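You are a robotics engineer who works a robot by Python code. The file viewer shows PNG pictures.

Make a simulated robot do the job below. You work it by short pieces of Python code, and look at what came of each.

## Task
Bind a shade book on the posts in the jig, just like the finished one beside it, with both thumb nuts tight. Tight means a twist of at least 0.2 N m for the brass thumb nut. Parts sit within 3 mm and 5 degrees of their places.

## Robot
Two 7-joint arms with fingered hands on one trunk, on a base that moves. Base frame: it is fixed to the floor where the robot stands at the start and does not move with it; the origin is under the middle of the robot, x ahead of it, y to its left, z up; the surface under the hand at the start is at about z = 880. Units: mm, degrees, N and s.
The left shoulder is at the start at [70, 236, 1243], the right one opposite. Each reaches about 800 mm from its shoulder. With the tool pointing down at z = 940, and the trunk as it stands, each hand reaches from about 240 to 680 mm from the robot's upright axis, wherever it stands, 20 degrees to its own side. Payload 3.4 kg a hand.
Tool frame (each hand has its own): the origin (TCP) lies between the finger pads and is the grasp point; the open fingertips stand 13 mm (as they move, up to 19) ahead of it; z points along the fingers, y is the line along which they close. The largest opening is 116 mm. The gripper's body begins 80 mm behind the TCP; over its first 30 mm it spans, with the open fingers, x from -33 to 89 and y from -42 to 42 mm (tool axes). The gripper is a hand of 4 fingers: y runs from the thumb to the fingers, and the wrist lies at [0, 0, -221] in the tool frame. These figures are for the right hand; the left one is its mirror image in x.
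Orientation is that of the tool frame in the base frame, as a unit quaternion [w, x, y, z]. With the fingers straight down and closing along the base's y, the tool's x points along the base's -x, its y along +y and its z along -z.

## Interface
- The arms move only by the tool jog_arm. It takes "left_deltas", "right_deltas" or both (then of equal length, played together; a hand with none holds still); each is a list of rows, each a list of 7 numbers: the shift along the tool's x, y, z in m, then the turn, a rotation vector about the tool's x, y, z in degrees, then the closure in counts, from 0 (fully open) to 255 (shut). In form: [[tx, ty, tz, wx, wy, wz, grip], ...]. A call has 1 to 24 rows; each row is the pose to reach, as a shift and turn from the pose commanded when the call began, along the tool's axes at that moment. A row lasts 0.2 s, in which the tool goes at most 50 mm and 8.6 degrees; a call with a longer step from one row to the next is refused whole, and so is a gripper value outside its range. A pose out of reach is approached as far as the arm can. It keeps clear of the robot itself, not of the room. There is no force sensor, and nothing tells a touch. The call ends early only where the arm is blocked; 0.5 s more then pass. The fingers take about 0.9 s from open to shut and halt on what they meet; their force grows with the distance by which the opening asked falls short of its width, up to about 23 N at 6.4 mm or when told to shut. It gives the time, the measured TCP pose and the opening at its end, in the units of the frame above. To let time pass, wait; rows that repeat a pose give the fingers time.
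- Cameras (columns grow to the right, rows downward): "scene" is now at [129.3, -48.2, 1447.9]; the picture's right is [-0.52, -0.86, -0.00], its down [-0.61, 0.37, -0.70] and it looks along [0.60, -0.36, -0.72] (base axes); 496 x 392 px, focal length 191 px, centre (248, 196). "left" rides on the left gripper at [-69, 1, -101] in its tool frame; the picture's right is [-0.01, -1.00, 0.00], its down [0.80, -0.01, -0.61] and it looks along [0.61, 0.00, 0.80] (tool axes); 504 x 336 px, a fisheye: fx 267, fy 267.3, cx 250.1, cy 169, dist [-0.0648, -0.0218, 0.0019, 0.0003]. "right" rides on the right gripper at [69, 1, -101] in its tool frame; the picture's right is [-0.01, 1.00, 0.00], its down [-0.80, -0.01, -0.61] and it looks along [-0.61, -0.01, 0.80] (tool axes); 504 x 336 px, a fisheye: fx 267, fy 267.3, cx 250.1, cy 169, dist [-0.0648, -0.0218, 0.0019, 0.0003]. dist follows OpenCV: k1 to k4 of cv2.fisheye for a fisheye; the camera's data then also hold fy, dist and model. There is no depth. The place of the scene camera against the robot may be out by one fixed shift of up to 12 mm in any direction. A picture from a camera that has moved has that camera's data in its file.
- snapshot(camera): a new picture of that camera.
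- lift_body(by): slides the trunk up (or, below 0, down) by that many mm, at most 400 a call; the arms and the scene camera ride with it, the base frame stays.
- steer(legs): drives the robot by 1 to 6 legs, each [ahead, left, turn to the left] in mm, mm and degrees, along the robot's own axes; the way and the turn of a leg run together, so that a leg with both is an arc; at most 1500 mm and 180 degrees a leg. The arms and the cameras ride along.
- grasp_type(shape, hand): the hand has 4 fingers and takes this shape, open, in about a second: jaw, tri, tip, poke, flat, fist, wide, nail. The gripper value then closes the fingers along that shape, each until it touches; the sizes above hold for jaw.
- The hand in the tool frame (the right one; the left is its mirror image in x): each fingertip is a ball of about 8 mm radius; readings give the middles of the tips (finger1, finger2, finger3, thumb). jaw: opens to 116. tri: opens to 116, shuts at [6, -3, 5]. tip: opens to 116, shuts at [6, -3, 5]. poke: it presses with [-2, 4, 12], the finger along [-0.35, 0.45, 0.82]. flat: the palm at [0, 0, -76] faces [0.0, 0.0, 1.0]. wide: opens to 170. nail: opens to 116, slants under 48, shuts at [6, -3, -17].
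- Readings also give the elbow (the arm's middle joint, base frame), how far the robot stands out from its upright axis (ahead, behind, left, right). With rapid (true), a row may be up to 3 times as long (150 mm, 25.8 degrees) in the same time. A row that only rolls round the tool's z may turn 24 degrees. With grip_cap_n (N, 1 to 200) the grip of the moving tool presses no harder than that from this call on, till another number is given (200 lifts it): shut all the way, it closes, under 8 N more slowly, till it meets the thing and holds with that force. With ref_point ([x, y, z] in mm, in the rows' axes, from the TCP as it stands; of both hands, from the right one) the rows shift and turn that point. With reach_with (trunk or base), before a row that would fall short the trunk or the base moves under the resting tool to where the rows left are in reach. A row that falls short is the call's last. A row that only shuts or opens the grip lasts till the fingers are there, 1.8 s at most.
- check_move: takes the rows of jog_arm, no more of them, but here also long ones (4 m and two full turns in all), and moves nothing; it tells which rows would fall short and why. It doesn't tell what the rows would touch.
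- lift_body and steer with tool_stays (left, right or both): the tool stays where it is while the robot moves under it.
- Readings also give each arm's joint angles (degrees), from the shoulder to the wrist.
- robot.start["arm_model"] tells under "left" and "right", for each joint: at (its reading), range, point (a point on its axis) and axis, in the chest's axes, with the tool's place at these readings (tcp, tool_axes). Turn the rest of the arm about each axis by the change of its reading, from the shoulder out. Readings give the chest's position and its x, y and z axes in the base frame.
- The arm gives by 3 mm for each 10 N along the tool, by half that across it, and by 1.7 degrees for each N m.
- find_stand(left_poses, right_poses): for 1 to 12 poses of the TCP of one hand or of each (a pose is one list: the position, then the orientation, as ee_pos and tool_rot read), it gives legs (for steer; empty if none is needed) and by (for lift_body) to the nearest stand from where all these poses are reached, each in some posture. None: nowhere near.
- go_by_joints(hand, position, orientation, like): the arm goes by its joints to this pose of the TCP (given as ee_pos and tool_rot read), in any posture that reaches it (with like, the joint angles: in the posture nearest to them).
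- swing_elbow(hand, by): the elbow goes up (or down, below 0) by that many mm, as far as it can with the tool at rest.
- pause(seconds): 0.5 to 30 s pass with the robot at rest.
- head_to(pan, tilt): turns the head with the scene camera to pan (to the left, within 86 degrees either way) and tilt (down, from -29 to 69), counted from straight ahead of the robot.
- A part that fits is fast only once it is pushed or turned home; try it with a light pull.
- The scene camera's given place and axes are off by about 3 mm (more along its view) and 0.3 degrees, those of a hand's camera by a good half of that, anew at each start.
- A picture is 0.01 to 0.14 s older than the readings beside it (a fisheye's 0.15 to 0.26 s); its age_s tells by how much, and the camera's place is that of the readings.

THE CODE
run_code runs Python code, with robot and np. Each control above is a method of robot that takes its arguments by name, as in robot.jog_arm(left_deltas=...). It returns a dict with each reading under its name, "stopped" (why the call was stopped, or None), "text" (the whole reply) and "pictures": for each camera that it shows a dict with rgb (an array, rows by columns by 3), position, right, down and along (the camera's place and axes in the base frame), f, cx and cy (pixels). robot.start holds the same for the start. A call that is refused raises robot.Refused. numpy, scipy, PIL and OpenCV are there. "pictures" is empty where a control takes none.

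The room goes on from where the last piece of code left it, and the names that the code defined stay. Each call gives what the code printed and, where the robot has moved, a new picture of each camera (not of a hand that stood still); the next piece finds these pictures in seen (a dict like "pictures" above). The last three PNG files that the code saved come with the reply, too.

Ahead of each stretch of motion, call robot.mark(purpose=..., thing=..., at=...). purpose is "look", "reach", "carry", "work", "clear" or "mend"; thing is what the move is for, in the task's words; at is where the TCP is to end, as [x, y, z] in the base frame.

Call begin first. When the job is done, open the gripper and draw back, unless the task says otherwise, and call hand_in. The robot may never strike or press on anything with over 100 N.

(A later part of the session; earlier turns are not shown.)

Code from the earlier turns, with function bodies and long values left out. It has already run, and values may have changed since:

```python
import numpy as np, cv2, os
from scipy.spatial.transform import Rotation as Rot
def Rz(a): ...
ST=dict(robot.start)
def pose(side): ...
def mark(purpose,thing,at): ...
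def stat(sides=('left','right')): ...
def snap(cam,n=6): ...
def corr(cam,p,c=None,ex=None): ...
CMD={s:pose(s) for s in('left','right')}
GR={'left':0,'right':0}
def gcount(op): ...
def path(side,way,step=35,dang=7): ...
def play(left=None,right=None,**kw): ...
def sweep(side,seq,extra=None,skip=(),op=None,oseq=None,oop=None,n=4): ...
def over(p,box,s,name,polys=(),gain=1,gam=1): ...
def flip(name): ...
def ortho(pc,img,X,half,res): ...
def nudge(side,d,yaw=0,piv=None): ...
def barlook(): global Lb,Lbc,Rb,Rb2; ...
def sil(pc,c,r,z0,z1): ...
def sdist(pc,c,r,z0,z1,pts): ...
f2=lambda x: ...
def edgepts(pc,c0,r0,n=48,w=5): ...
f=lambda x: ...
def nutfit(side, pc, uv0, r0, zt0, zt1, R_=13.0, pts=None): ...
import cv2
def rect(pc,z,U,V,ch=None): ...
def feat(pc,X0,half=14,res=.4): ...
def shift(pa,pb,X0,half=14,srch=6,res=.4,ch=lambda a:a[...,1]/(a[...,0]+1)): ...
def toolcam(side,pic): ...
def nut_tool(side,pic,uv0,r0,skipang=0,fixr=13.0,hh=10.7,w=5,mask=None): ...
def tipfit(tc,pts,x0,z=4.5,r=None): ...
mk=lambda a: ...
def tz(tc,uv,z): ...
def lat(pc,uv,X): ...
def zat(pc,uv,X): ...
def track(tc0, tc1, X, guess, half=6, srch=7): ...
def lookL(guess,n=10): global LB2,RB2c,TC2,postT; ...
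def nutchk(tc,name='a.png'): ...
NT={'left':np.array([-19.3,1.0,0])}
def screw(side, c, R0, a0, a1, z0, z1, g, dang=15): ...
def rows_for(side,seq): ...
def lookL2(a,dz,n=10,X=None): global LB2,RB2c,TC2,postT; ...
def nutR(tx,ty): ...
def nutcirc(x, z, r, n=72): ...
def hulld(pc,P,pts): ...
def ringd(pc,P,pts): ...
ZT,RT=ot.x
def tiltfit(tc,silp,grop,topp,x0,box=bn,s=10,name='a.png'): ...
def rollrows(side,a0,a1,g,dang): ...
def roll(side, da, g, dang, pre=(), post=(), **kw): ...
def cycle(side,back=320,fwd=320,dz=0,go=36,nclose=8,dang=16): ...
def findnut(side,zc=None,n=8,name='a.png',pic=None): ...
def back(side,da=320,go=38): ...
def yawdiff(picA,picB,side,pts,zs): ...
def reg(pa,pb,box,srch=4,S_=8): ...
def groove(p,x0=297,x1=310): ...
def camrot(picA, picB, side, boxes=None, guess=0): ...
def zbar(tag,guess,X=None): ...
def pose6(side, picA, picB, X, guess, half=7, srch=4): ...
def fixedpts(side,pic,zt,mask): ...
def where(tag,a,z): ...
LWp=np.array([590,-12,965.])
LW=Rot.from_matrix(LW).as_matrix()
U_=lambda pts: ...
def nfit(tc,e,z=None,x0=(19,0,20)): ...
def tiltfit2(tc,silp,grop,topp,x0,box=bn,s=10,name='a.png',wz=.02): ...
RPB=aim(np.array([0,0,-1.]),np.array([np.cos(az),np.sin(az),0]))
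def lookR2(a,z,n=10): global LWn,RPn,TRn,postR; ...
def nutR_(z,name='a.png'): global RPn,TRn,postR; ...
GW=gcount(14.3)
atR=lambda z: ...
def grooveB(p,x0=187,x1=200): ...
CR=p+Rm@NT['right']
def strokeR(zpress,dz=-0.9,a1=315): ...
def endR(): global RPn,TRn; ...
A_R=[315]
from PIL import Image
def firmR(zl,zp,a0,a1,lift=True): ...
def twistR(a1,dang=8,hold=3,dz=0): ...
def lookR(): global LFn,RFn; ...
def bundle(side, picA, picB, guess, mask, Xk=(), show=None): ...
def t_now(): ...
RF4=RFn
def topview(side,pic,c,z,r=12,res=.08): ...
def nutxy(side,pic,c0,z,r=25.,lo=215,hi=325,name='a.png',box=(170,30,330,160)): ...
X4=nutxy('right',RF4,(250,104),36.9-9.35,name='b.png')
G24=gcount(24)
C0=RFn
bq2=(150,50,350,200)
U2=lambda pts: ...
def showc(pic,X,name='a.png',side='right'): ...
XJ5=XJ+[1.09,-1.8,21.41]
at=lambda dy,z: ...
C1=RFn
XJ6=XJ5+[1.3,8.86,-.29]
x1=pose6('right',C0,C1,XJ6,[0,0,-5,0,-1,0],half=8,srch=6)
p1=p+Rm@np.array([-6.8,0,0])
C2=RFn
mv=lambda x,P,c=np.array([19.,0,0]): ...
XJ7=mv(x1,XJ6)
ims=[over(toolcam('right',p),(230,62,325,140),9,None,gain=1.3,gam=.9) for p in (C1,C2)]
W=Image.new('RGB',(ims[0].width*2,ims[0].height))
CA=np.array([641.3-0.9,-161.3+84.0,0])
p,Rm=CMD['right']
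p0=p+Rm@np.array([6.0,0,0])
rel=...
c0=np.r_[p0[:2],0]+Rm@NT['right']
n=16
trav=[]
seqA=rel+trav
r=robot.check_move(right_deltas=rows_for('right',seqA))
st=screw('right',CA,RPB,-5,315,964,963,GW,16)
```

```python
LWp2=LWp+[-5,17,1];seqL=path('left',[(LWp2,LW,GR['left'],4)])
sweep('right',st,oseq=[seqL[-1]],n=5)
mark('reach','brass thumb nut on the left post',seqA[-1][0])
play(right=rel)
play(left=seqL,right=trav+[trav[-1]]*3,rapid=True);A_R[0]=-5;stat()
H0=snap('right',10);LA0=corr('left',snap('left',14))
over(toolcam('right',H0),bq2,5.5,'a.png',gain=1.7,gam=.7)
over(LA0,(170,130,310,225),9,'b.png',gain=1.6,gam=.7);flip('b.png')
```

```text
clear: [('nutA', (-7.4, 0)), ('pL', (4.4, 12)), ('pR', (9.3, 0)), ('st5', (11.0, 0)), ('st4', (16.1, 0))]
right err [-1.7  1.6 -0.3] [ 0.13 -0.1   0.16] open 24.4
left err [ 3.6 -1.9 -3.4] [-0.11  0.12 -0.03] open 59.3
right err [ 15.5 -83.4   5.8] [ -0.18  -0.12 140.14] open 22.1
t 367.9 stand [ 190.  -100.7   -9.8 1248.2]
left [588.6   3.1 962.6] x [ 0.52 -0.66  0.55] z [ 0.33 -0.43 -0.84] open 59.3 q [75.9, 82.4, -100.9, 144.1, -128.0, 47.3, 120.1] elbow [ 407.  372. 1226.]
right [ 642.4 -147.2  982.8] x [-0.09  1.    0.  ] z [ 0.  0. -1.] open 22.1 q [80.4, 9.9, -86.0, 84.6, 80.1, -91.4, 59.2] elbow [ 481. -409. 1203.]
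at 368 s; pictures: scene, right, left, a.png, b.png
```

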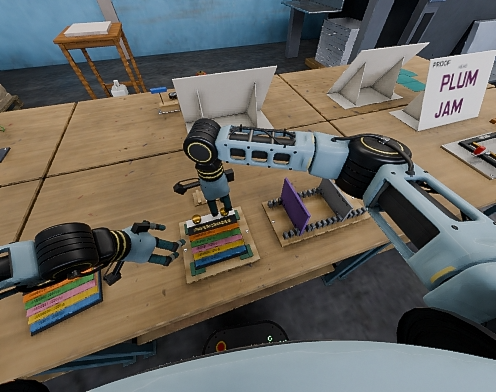

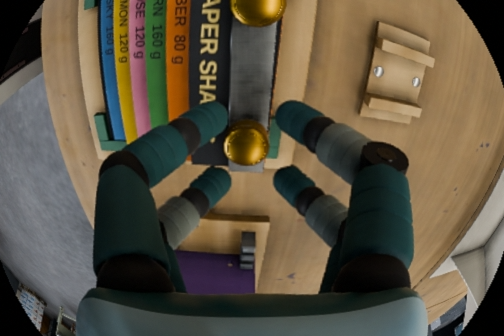

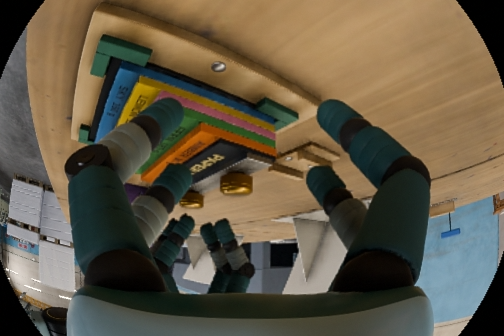

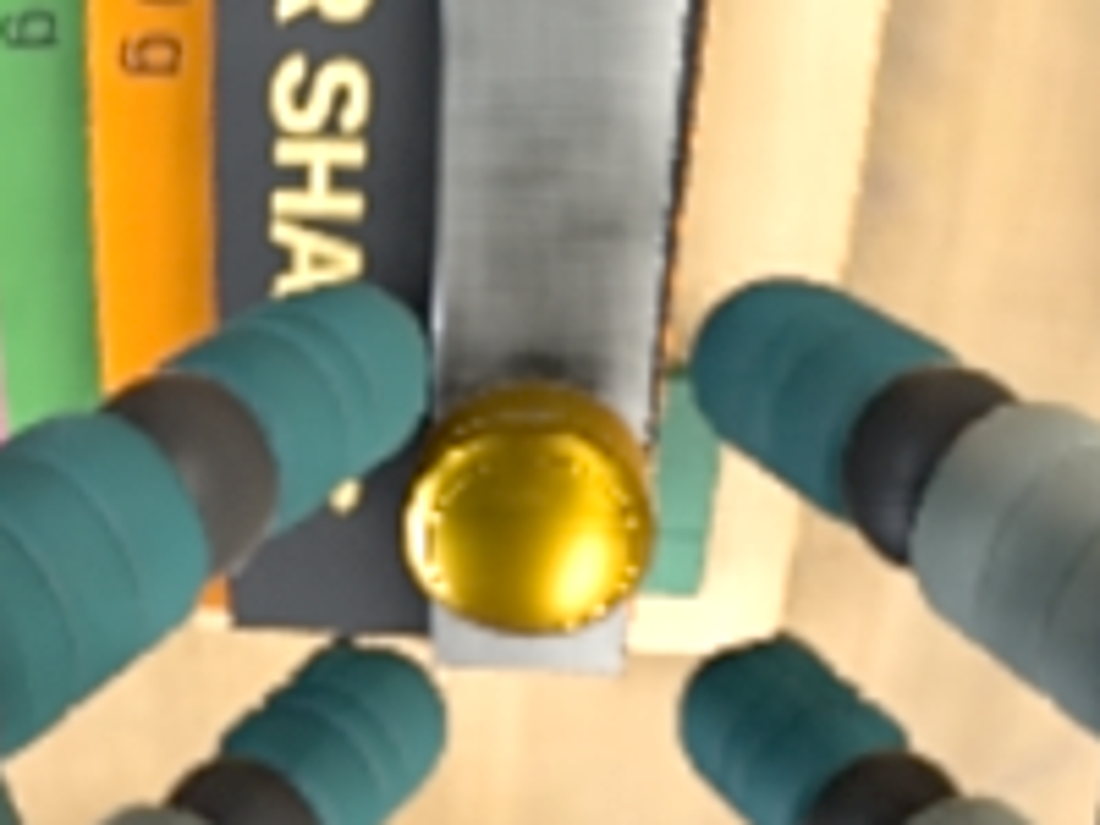

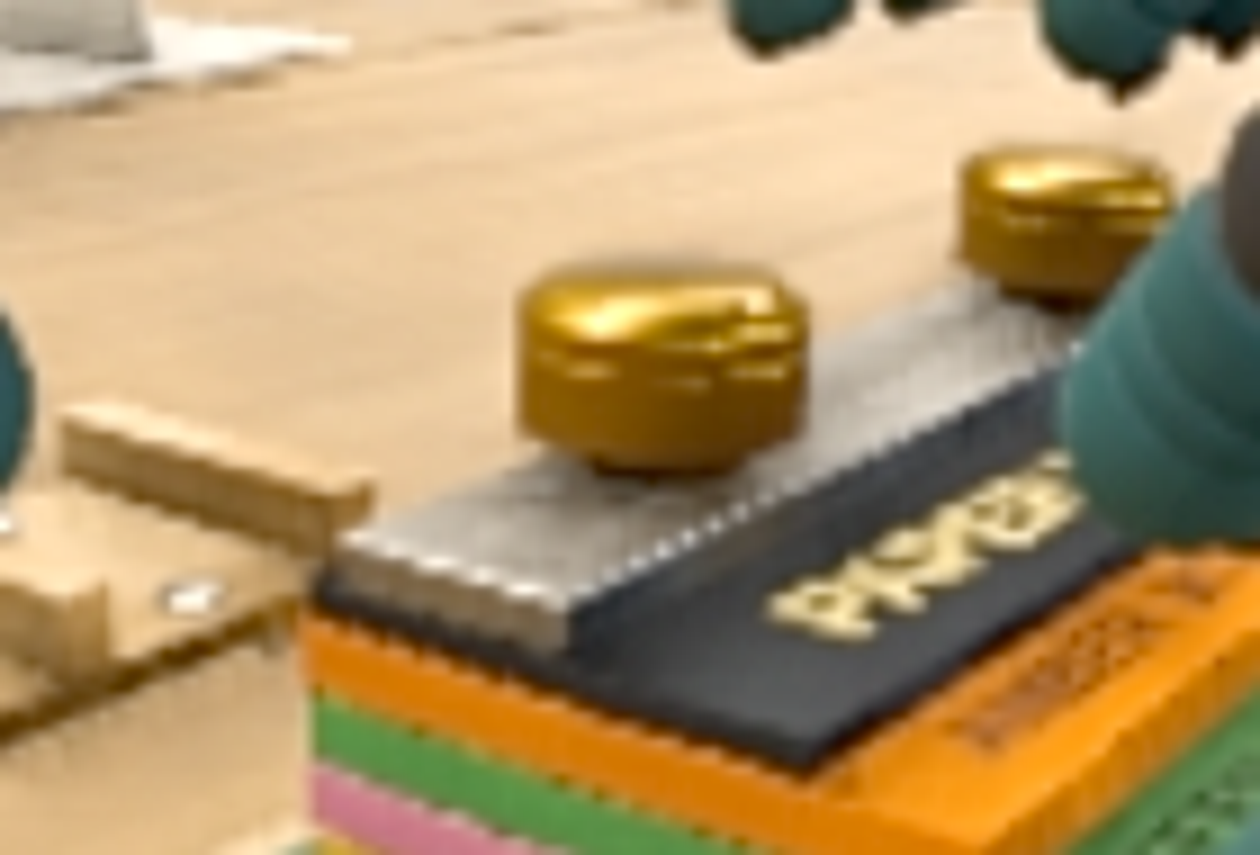

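```python
print(ST.get('text','')[:1500])
print(trav[4][0].round(1),trav[4][1][:,0].round(3),pose('right')[0],seqL[4][0] if len(seqL)>4 else None,len(seqL))
```

```text
t: 0.0
left_ee_pos: [408.8, -34.3, 1211.2]
left_tool_rot: [-0.001, 0.0, 1.0, -0.001]
left_opening: 115.8
left_shape: jaw
left_fingertips: [[-19.1, 65.9, 4.9], [19.4, 66.3, 4.8], [18.6, -65.9, 4.8], [-18.7, -65.5, 5.0]]
left_joint angles: [108.3, 7.9, -76.9, 82.9, -73.2, 107.0, -10.4]
left_elbow: [331.6, 247.1, 1336.7]
right_ee_pos: [323.8, -347.8, 1215.3]
right_tool_rot: [0.001, 0.0, 1.0, 0.001]
right_opening: 115.9
right_shape: jaw
right_fingertips: [[19.4, 66.0, 5.6], [-18.8, 66.2, 5.3], [-19.2, -65.8, 5.9], [18.8, -65.8, 5.1]]
right_joint angles: [20.4, 119.5, 5.1, 121.1, -52.0, 96.9, 119.4]
right_elbow: [49.2, -471.7, 1380.9]
trunk travel left (down, up): [-750.0, 190.0]
robot x, y, heading: [-3.9, 2.1, -0.1]
stands out: [506.0, 263.0, 309.0, 551.0]
chest position: [3.0, -0.8, 1244.1]
chest axes: [[1.0, 0.0, -0.0021], [0.0, 1.0, 0.0014], [0.0021, -0.0014, 1.0]]
head pan, tilt: [-31.2, 45.7]
[ 644.  -148.2  985.2] [-0.09  1.    0.  ] [ 642.42 -147.25  982.8 ] [585.   5. 966.] 5
at 368 s; pictures: none, as the robot has not moved
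```

```python
CMD['right']=(trav[4][0].copy(),trav[4][1]);GR['right']=trav[4][2];CMD['left']=pose('left')
sweep('right',st,n=6)
r=play(right=trav[5:]+[trav[-1]]*3,rapid=True);A_R[0]=-5;stat(['right'])
H0=snap('right',10);LA0=corr('left',snap('left',14))
over(toolcam('right',H0),bq2,5.5,'a.png',gain=1.7,gam=.7)
bLA=(200,155,275,225);over(LA0,bLA,14,'b.png',gain=1.6,gam=.7);flip('b.png')
```

```text
clear: [('nutA', (-5.9, 18)), ('pL', (4.4, 12)), ('st5', (17.0, 18)), ('other', (18.5, 18)), ('pR', (19.8, 0)), ('st4', (22.1, 18))]
right err [-0.8 -0.6 -1.2] [-0.11  0.02  0.48] open 13.6
t 370.7 stand [ 190.  -100.7   -9.8 1244.9]
right [626.2 -64.5 975.8] x [ 0.71 -0.7   0.  ] z [-0. -0. -1.] open 13.6 q [84.7, -5.0, -92.5, 74.7, 85.2, -86.7, -155.2] elbow [ 493. -340. 1222.]
at 371 s; pictures: scene, right, a.png, b.png
```

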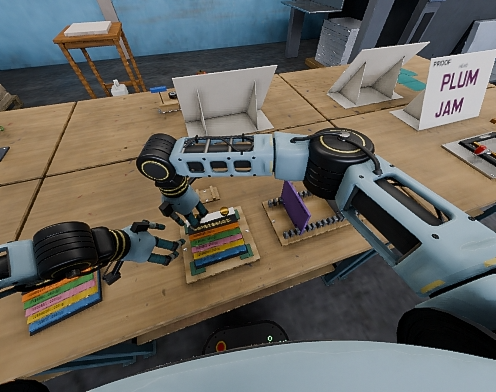

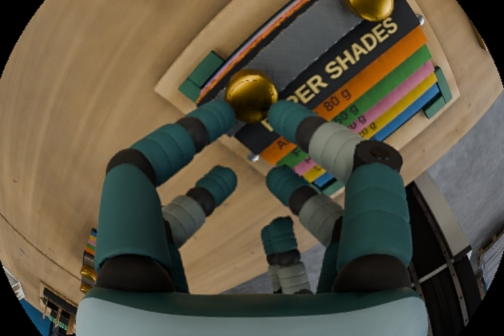

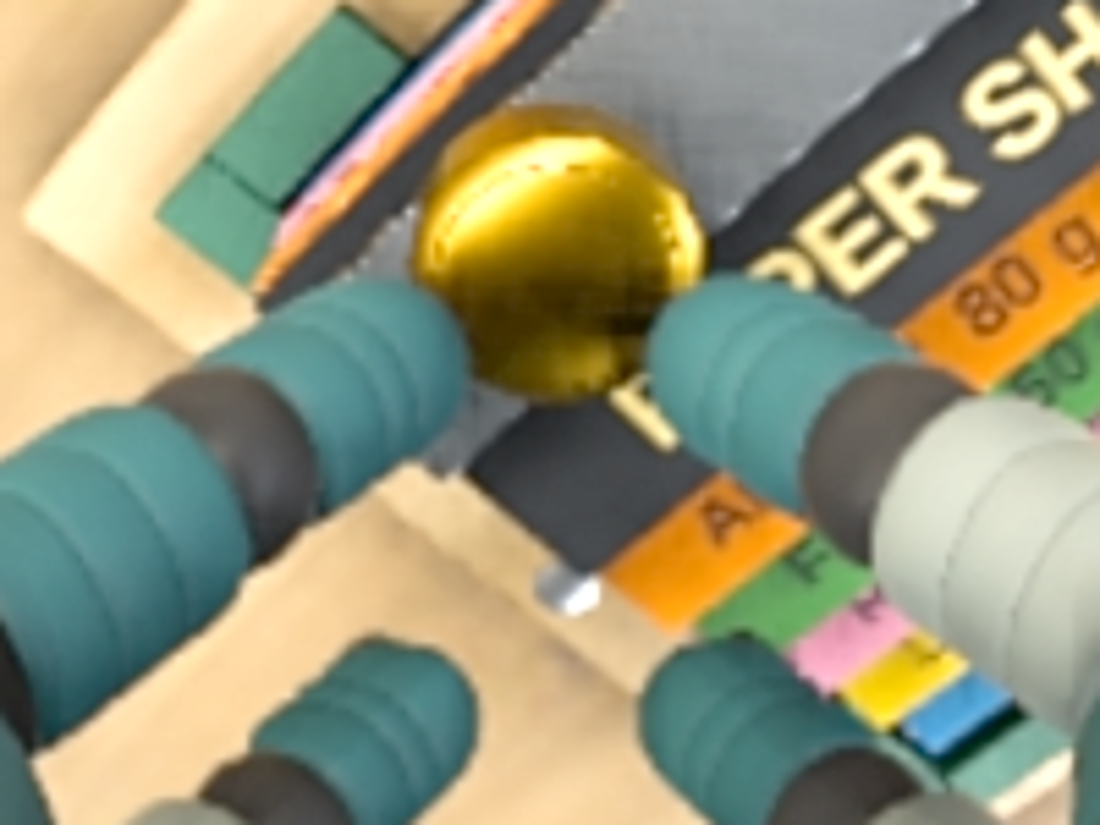

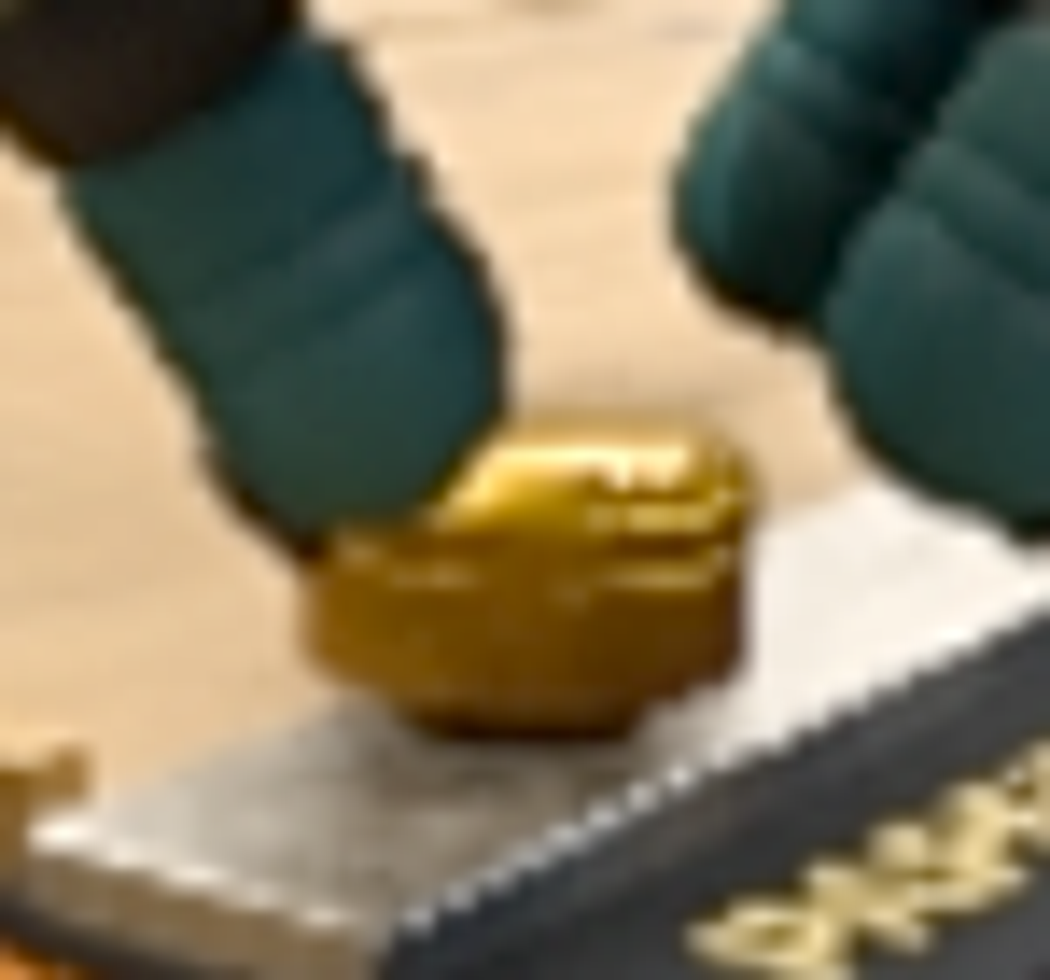

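```python
tc=toolcam('right',H0)
e=U2([(412,255),(560,105),(455,145),(665,150),(708,255),(555,402),(490,383),(620,388),(425,195),(697,205),(505,113),(615,115)])
nfit(tc,e,x0=(17,1,26));XH=nfit(tc,e,z=27.2,x0=(17,1,26));showc(H0,XH)
p,Rm=CMD['right'];d=Rm@np.r_[XH[:2]-[17.3,1.4],0];print('shift',d.round(2),'centre',(CA+d).round(2))
# for comparison nut B at the same size
tc4=toolcam('right',RF4);print(X4)
```

```text
[19.32  1.63 24.09] 0.24
[18.28  1.6  27.2 ] 0.57
shift [ 0.55 -0.84  0.  ] centre [640.95 -78.14   0.  ]
[12.88  1.04 27.55]
at 371 s; pictures: a.png
```

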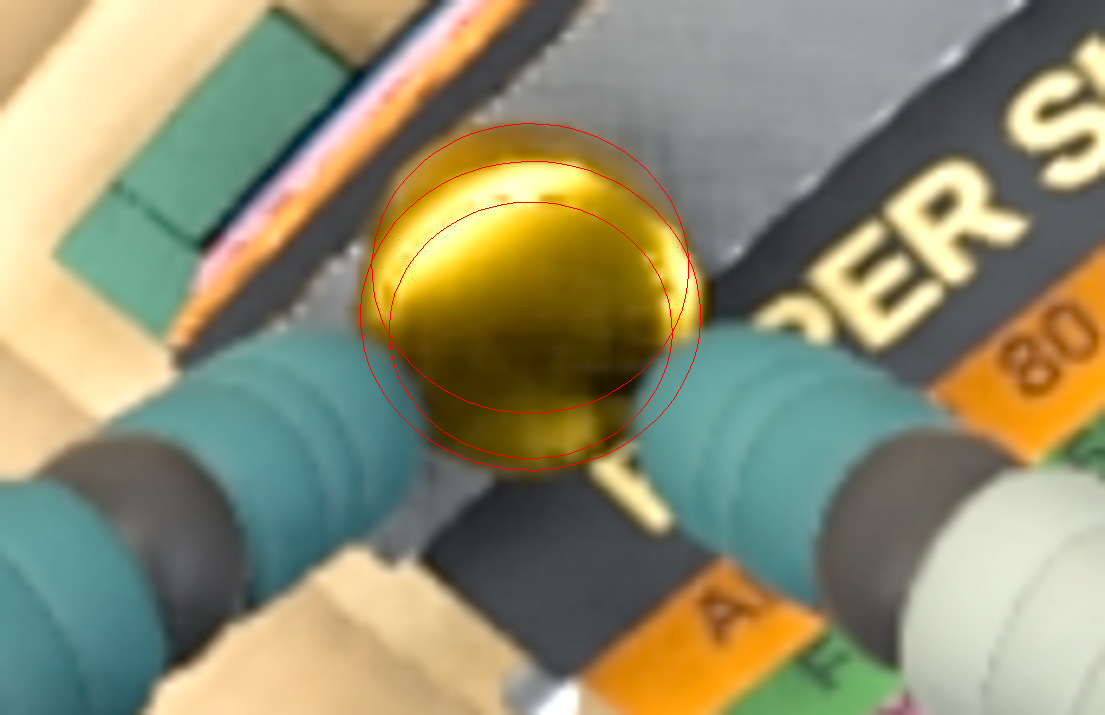

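```python
CA=np.array([640.9,-78.3,0]);CB=CR.copy();CR=CA.copy()
s0=screw('right',CA,RPB,-6,-5,963.6,963.6,GW,16)[-1]
mark('work','brass thumb nut on the left post',screw('right',CA,RPB,314,315,962.8,962.8,GW,16)[-1][0])
seq=[(np.r_[s0[0][:2],z],s0[1],GW) for z in(973,969,966,963.6)]+screw('right',CA,RPB,-5,315,963.6,962.8,GW,16)
r=play(right=seq,rapid=True);r=play(right=[seq[-1]]*2);A_R[0]=315;stat(['right']);print(ST['right_fingertips'])
def lookA():
    global RFn,LFn
    RFn=snap('right',10);over(toolcam('right',RFn),bq2,5.5,'a.png',gain=1.7,gam=.7,polys=[(np.array([[17.3+13*np.cos(t),1.4+13*np.sin(t),12] for t in np.linspace(0,2*np.pi,40)]),'red')])
    LFn=corr('left',snap('left',14));over(LFn,bLA,14,'b.png',gain=1.6,gam=.7);flip('b.png');print(reg(LA0,LFn,(244,150,280,168)),reg(LA0,LFn,(196,145,228,170)))
lookA();EA1=RFn;LA1_=LFn
```

```text
right err [ 1.2 -0.5  2.6] [ 0.07 -0.45  0.16] open 14.7
right err [ 1.6 -0.4  2.5] [ 0.18 -0.44  0.16] open 14.5
t 376.8 stand [ 190.  -100.7   -9.8 1245. ]
right [623.6 -77.1 965.3] x [ 1.   -0.08  0.01] z [ 0.01  0.   -1.  ] open 14.5 q [72.3, -2.1, -81.1, 78.8, 70.2, -95.1, 163.6] elbow [ 483. -354. 1167.]
[[19.0, 15.5, 5.0], [-18.5, 14.6, 5.1], [-18.7, -14.8, 4.9], [17.8, -16.0, 5.1]]
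(np.float64(-0.0), np.float64(-0.0), 0.98) (np.float64(0.125), np.float64(-0.0), 0.99)
at 377 s; pictures: scene, right, a.png, b.png
```

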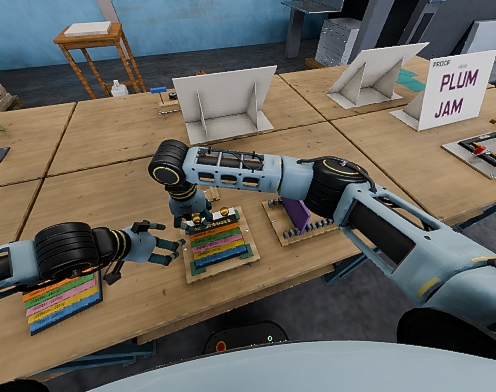

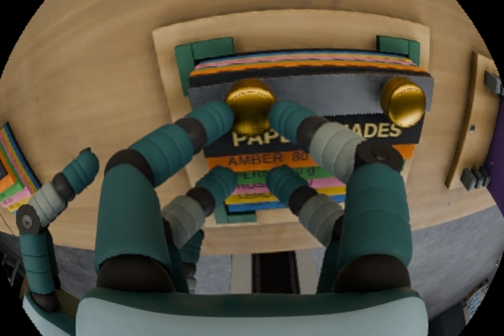

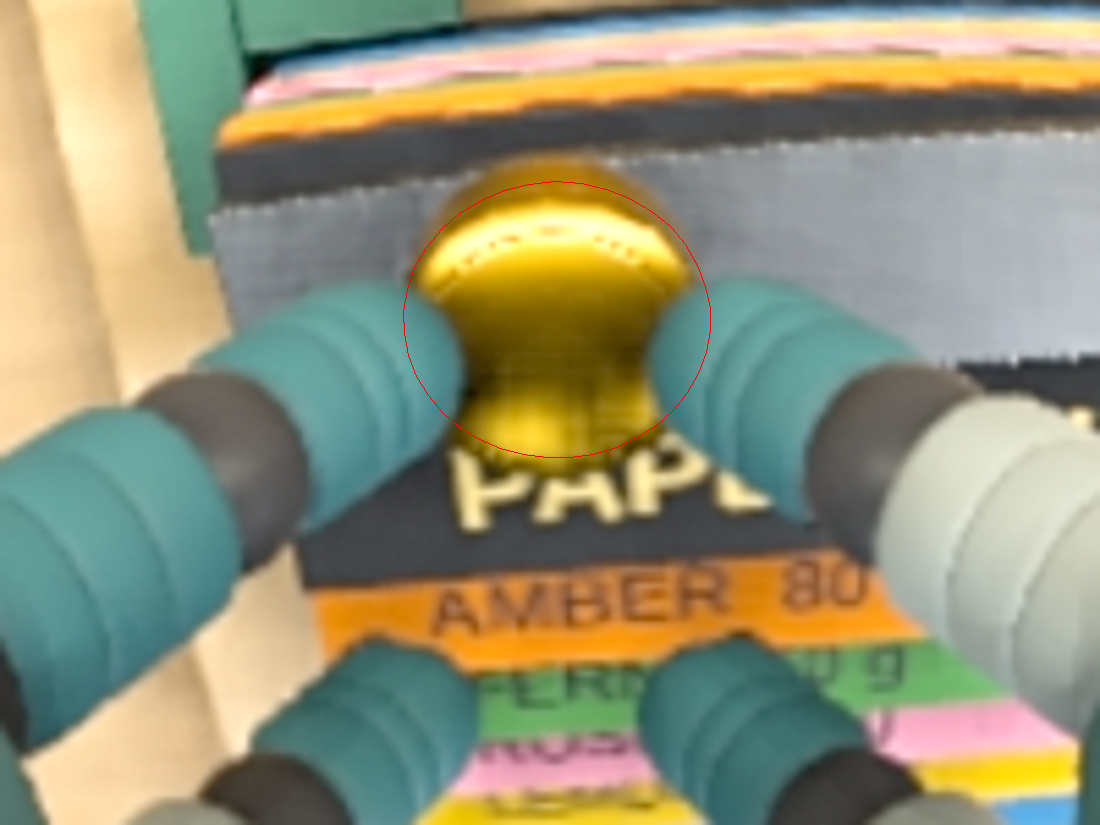

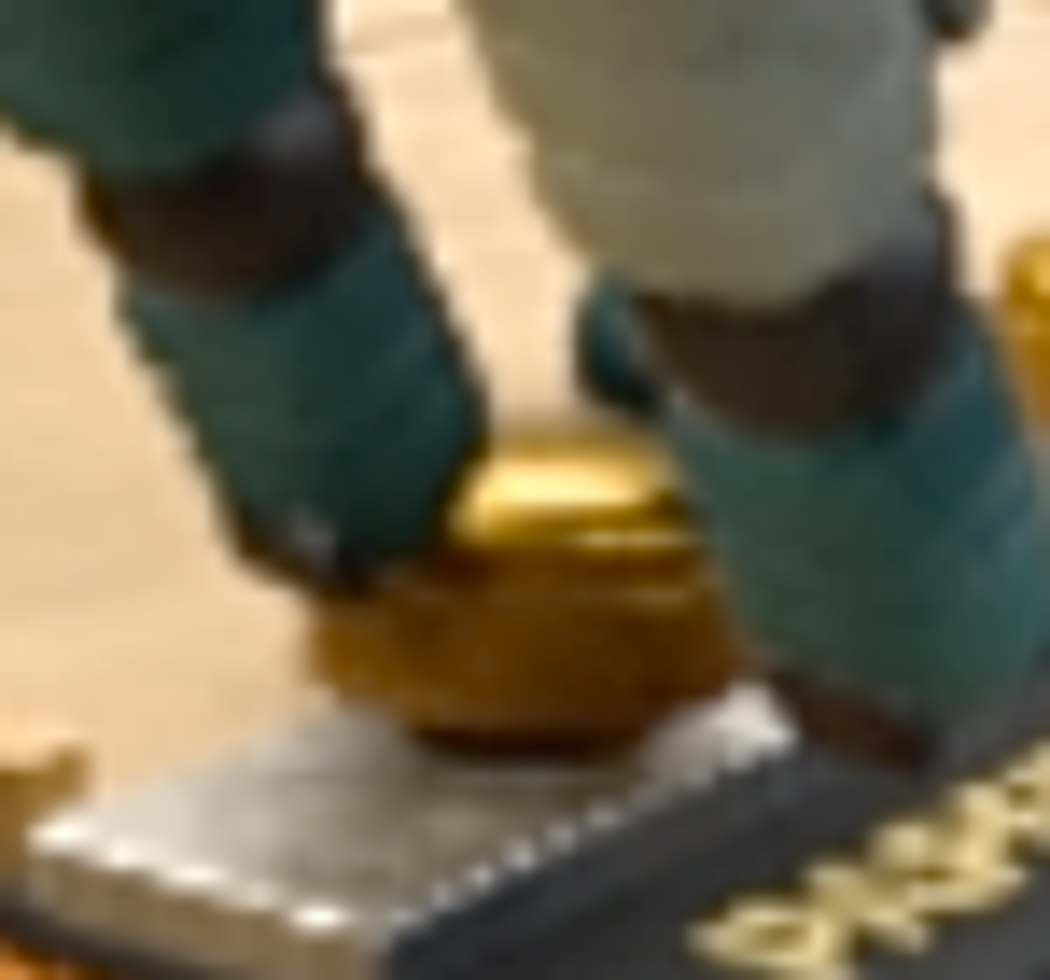

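```python
CA=np.array([641.2,-78.3,0]);CR=CA.copy();G8=gcount(8)
p,Rm=CMD['right'];zl=976.5
back=screw('right',CA,RPB,315,-5,zl,zl,G8,20);q0,Ra=back[-1][0],back[-1][1]
mark('work','brass thumb nut on the left post',np.r_[q0[:2],951.5])
seq=[(np.r_[p[:2],970],Rm,GW),(np.r_[p[:2],zl],Rm,GW)]+back+[back[-1]]
play(right=seq,rapid=True)
play(right=[(np.r_[q0[:2],z],Ra,G8) for z in(974,971,967,963,959,955,952,952,952,952)]);A_R[0]=-5;stat(['right']);print(ST['right_fingertips'])
lookA();FA0=RFn;LFA0=LFn
```

```text
right err [-0.3  0.5 -0.7] [-0.14 -0.09  0.23] open 7.9
right err [-1.  -0.1 16.4] [-0.89 -1.45  0.07] open 8.2
t 383.6 stand [ 190.  -100.7   -9.8 1246.2]
right [626.7 -65.  968.4] x [ 0.71 -0.71  0.03] z [ 0.03 -0.01 -1.  ] open 8.2 q [83.1, -5.6, -92.9, 73.6, 82.4, -86.3, -155.2] elbow [ 493. -337. 1212.]
[[18.8, 12.0, 4.0], [-19.1, 10.7, 5.2], [-19.1, -12.5, 5.2], [19.4, -12.6, 4.9]]
(np.float64(-2.625), np.float64(1.0), 0.93) (np.float64(-3.125), np.float64(0.375), 0.9)
at 384 s; pictures: scene, right, a.png, b.png
```

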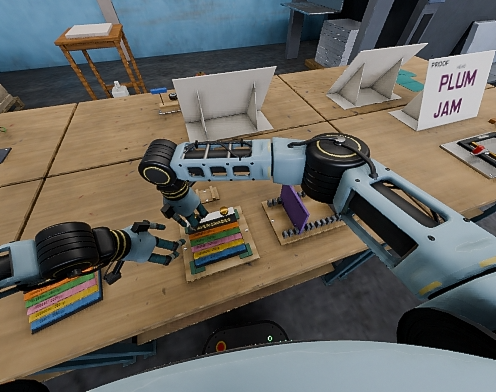

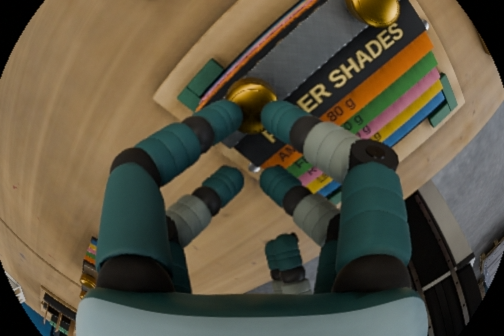

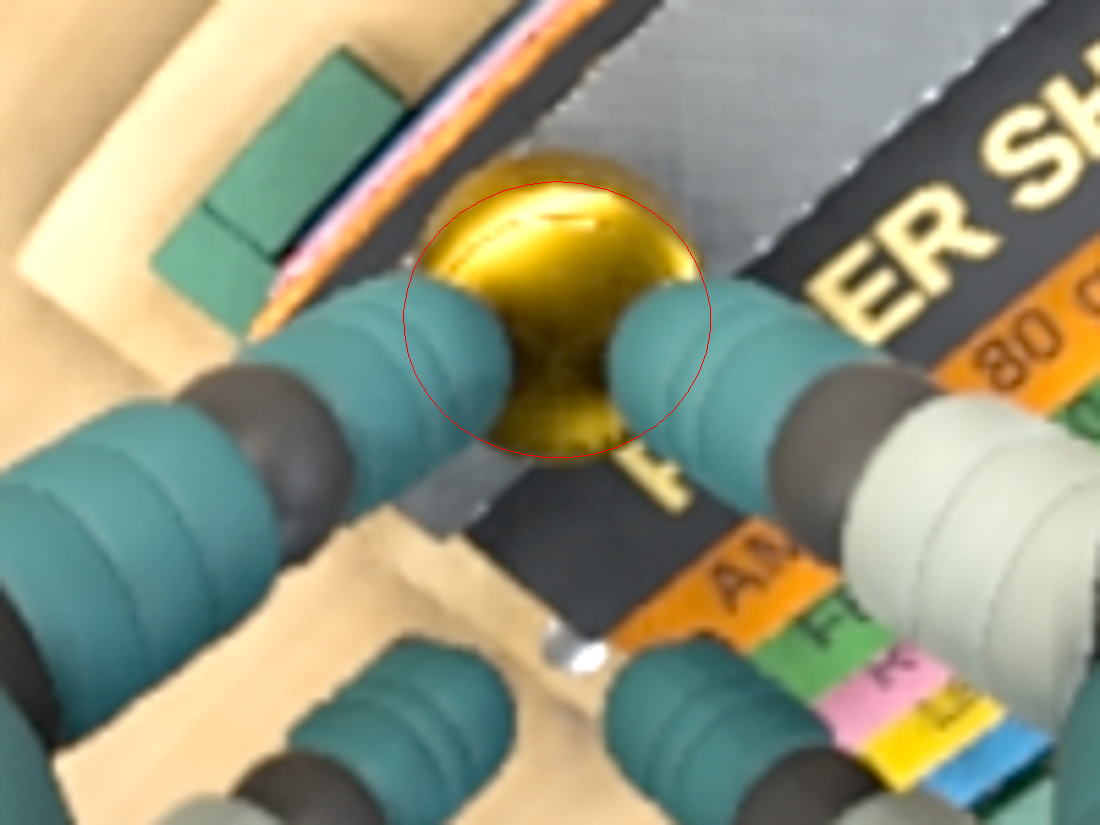

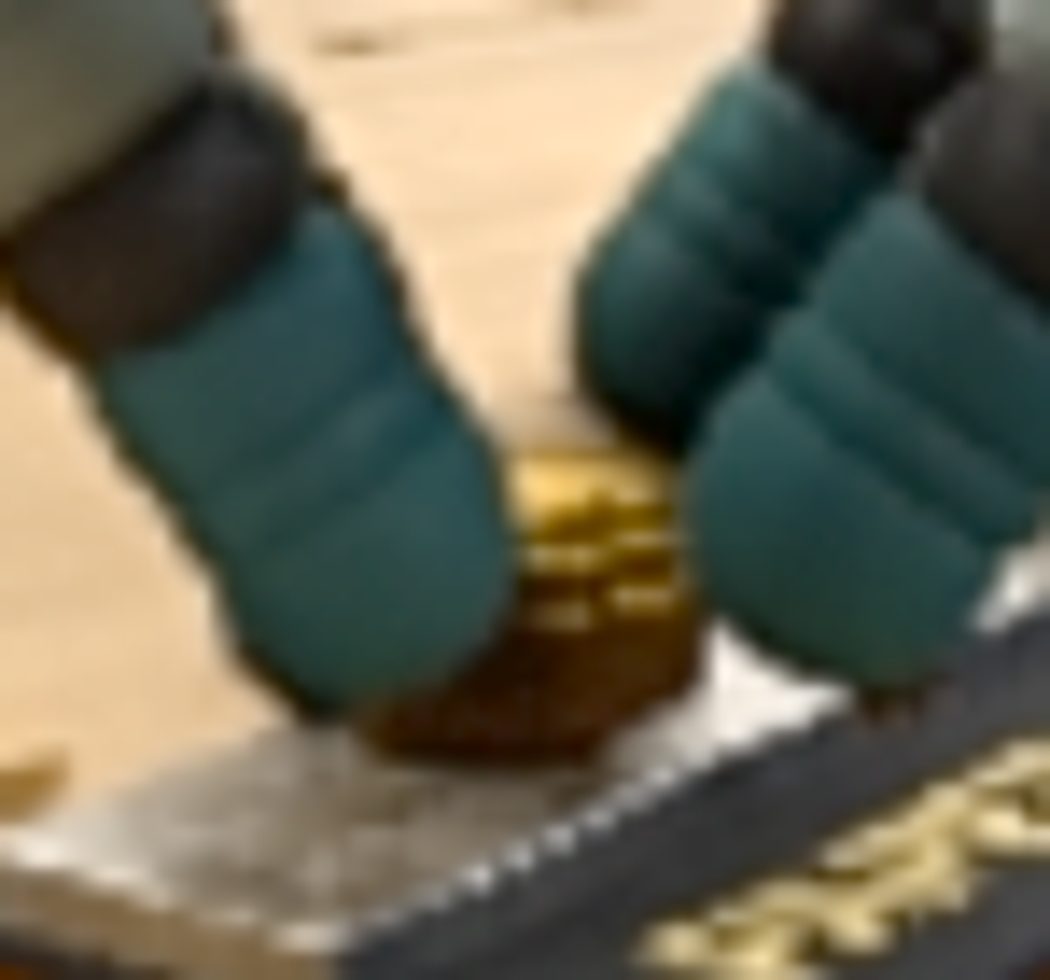

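```python
def twistA(a1,z1=None,dang=8,hold=3):
    z=CMD['right'][0][2];z1=z if z1 is None else z1
    seq=screw('right',CA,RPB,A_R[0],a1,z,z1,G8,dang);r=play(right=seq+[seq[-1]]*hold);A_R[0]=a1;stat(['right']);print(ST['right_fingertips'])
mark('work','brass thumb nut on the left post',screw('right',CA,RPB,94,95,950.5,950.5,G8,8)[-1][0])
twistA(95,950.5);lookA();FA1=RFn;LFA1=LFn
```

```text
right err [-1.3  0.3 15.3] [-0.32  0.35  0.76] open 9.9
t 387.4 stand [ 190.  -100.7   -9.8 1246.6]
right [655.5 -67.1 965.8] x [-0.81 -0.58  0.01] z [-0.01 -0.01 -1.  ] open 9.9 q [81.2, -8.8, -89.9, 62.6, 81.9, -87.8, -63.9] elbow [ 491. -319. 1205.]
[[19.5, 13.2, 3.7], [-19.1, 10.7, 5.2], [-19.1, -12.5, 5.2], [19.2, -11.4, 3.6]]
(np.float64(-1.0), np.float64(1.125), 0.94) (np.float64(-1.875), np.float64(1.0), 0.91)
at 387 s; pictures: scene, right, a.png, b.png
```

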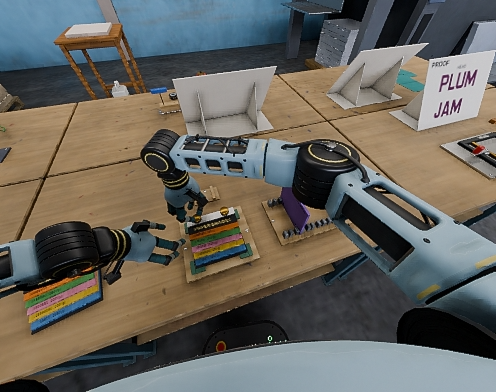

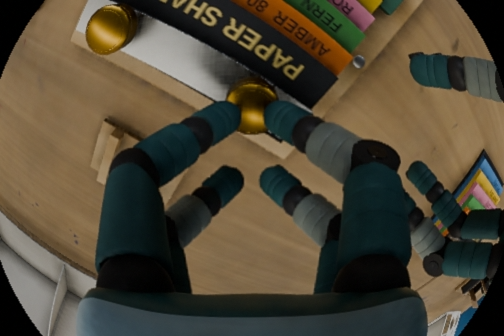

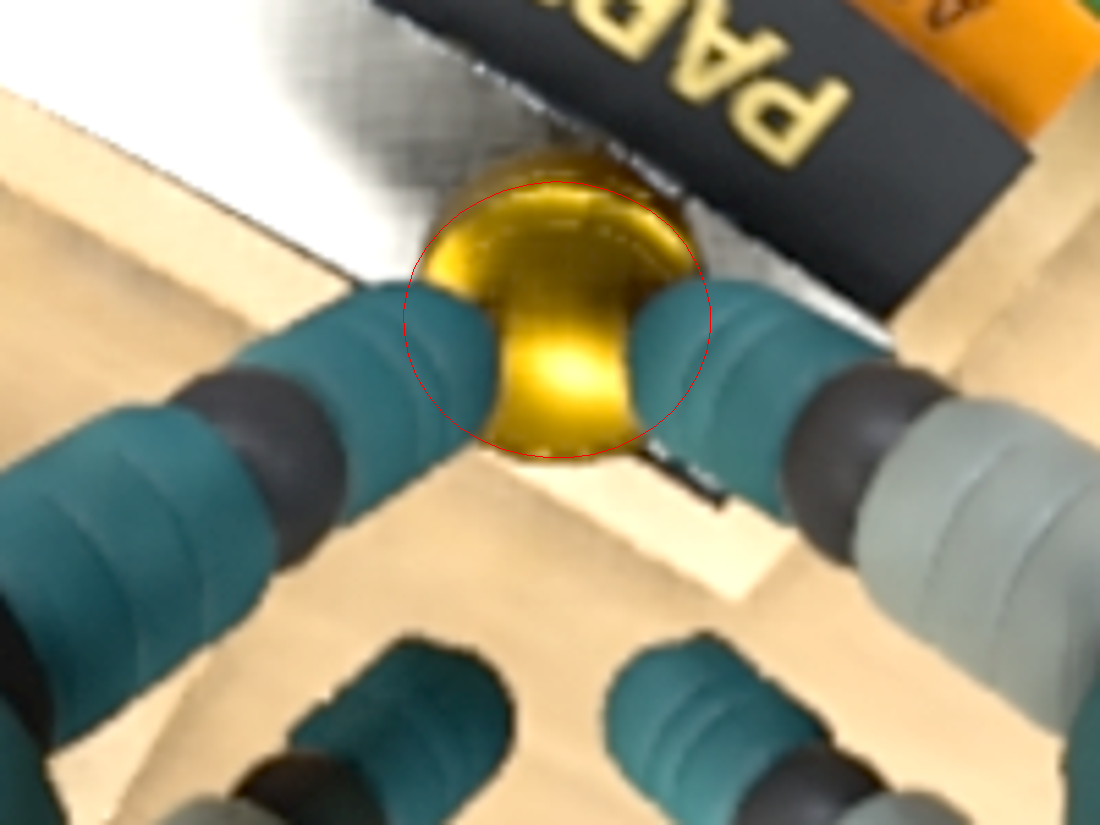

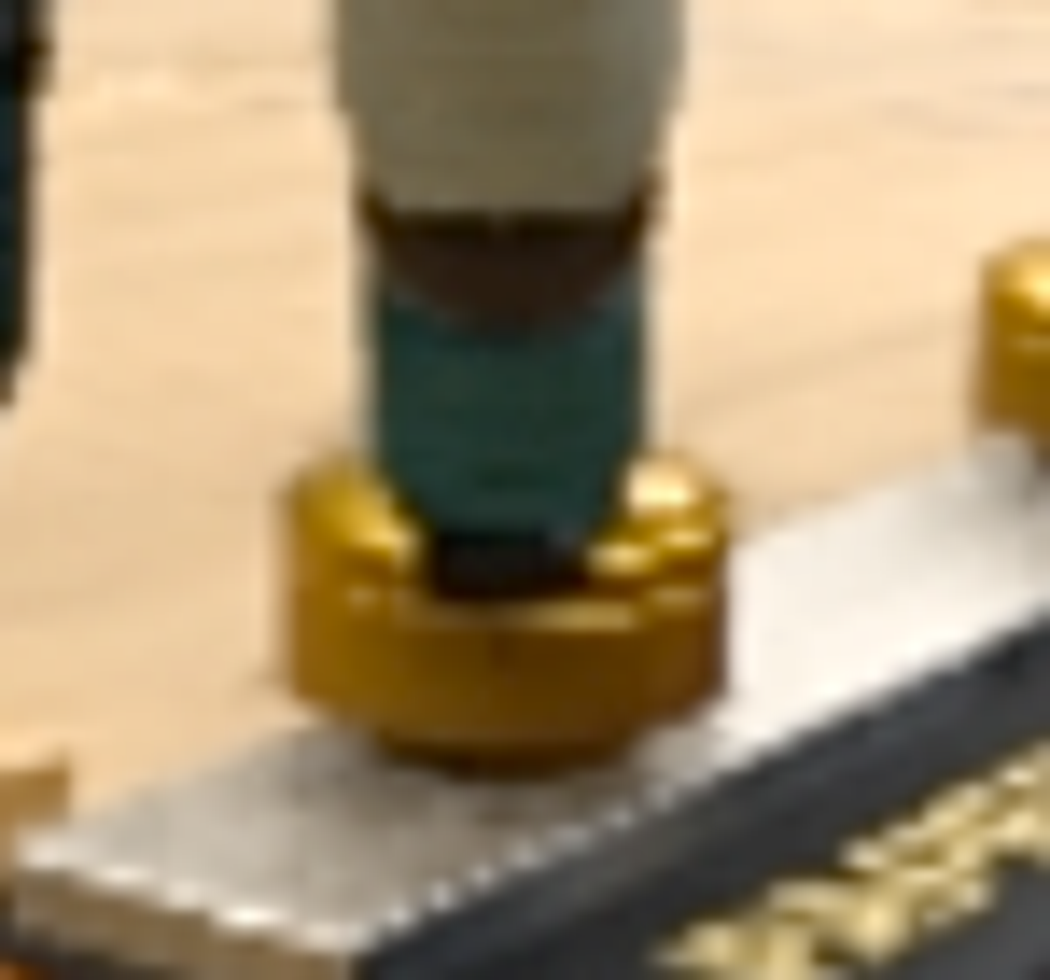

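```python
p,Rm=CMD['right'];at=lambda z:np.r_[p[:2],z];mark('clear','brass thumb nut on the left post',at(975))
play(right=[(at(z),Rm,G8) for z in(956,962,968,973,975,975,975,975)]);stat(['right']);print(ST['right_fingertips'])
lookA();FA2=RFn;LFA2=LFn
MA=np.zeros((336,504),np.uint8);cv2.circle(MA,(250,169),245,255,-1);MA[:8]=0;MA[-8:]=0
cv2.fillPoly(MA,[np.array([(60,336),(80,280),(92,160),(125,130),(205,92),(220,68),(290,68),(305,92),(375,130),(408,150),(420,275),(445,336)])],0)
MA[40:100,398:]=0;MA[150:300,395:]=0;cv2.circle(MA,(112,30),32,0,-1)
tA=toolcam('right',FA1);m1=np.zeros((336,504),np.uint8);m1[8:88,165:310]=255;m1&=MA
m2=np.zeros((336,504),np.uint8);m2[110:185,85:135]=255;m2[200:260,12:75]=255
ZB=26.5
XA=np.array(fixedpts('right',FA1,ZB+4,m1)+[tz(tA,q,z) for q,z in [((358,62),ZB+50),((107,119),ZB+47),((92,164),ZB+47),((72,41),ZB+50),((284,159),ZB+50),((338,78),ZB+4),((390,10),ZB+43),((355,45),ZB+7),((75,240),ZB+58),((48,214),ZB+58)]])
xa=pose6('right',FA1,FA2,XA,[0,0,7,0,1,0],half=8,srch=6)
bundle('right',FA1,FA2,[*xa[:5],0],MA)
```

```text
right err [-0.8  0.9 -0.3] [0.1  0.05 0.18] open 8.1
t 389.1 stand [ 190.  -100.7   -9.8 1245.5]
right [656.  -66.5 974.7] x [-0.82 -0.58 -0.  ] z [-0.  0. -1.] open 8.1 q [81.9, -7.6, -88.9, 65.5, 81.7, -88.5, -61.8] elbow [ 492. -327. 1208.]
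[[17.7, 12.6, 4.3], [-19.1, 10.7, 5.2], [-19.1, -12.5, 5.2], [18.7, -11.7, 5.1]]
(np.float64(1.125), np.float64(1.0), 0.93) (np.float64(0.375), np.float64(0.875), 0.9)
  n 45 of 50 scene move [ 0.53 -0.61  9.01  0.04  0.6  -0.61] mad 0.04
  n 120 move [ 0.63 -0.75  9.27  0.02  0.48 -0.6 ] sd [0.04 0.06 0.33 0.05 0.03 0.01] mad 0.04
at 389 s; pictures: scene, right, a.png, b.png
```

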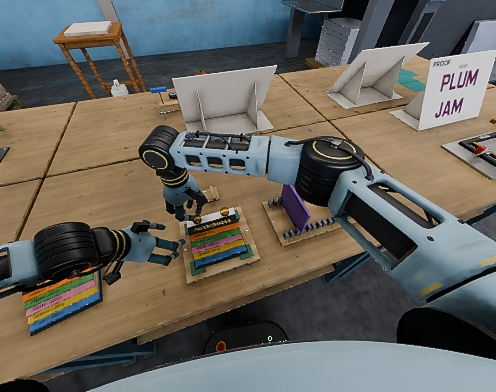

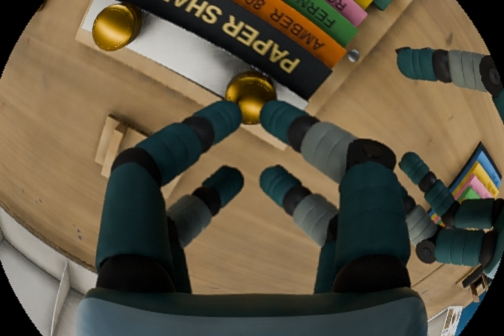

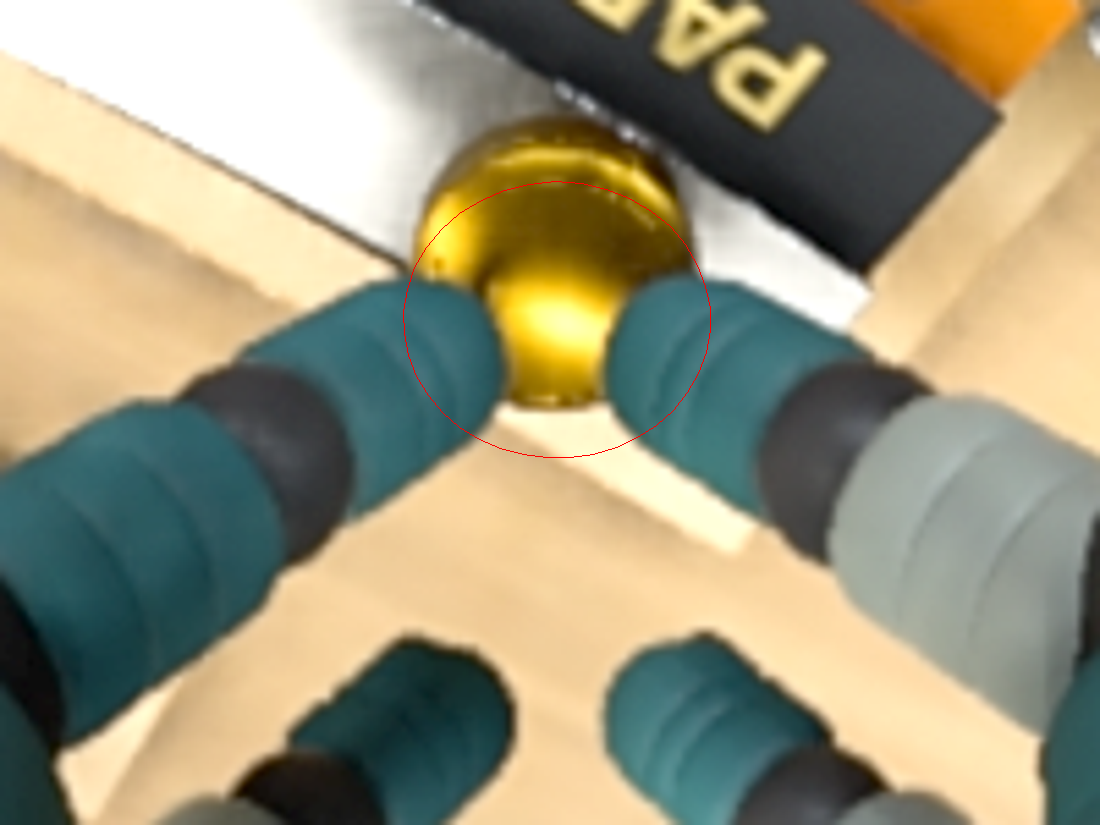

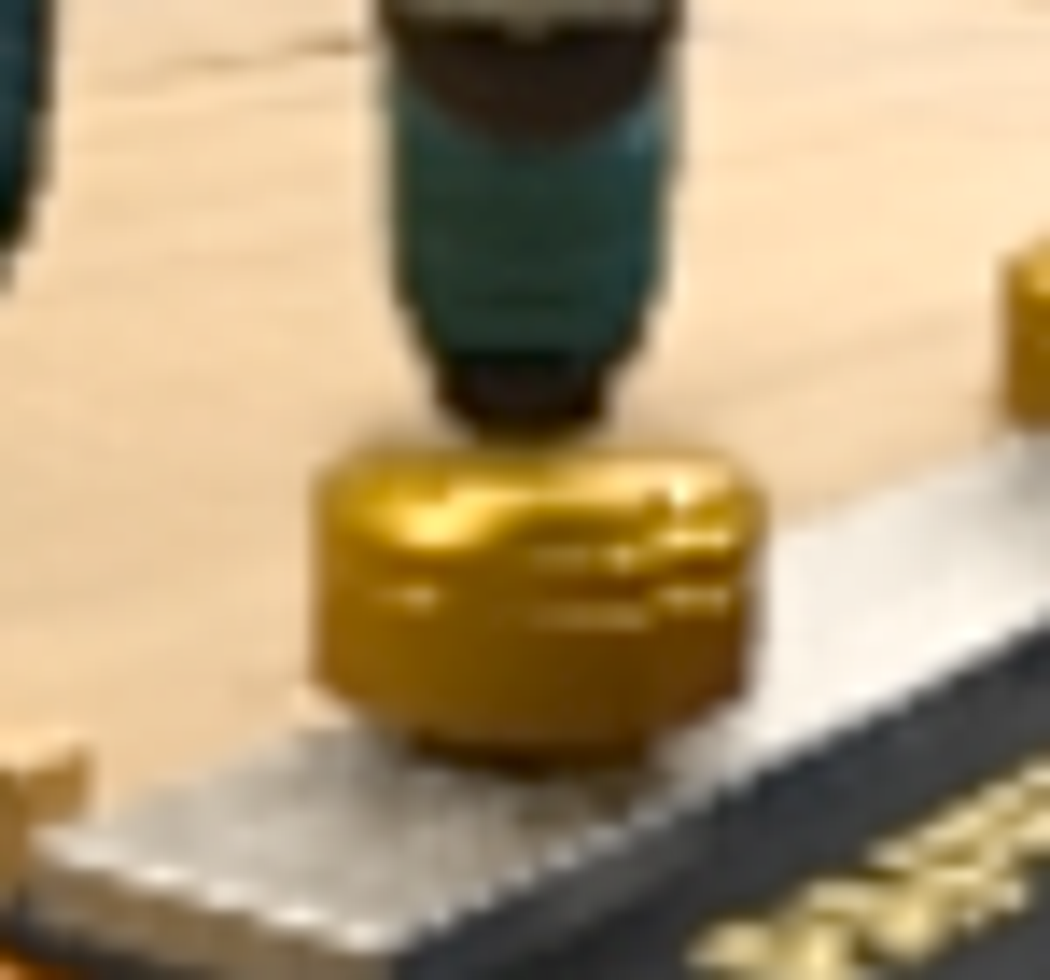

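```python
tc=toolcam('right',FA2)
bb=(80,0,160,65);over(tc,bb,12,'a.png',gain=1.5,gam=.75)
e=U2([(415,262),(558,115),(457,152),(660,152),(697,255),(555,410),(425,205),(688,200),(505,124),(615,125)])
nfit(tc,e,x0=(17,1,26));XA2=nfit(tc,e,z=25.0,x0=(17,1,26))
p,Rm=CMD['right'];PB_=XA2+Rm.T@np.array([0.9,-84.0,0]);print(PB_)
over(tc,bb,12,'a.png',[(nutcirc(np.r_[PB_,0,0],zz,rr),'red') for zz,rr in((-5.35,13),(5.35,13),(ZT,RT))],gain=1.5,gam=.75)
showc(FA2,XA2,'b.png')
```

```text
[18.01  1.51 24.89] 0.21
[17.98  1.51 25.  ] 0.22
[ 65.42 -67.82  25.  ]
at 389 s; pictures: a.png, b.png
```

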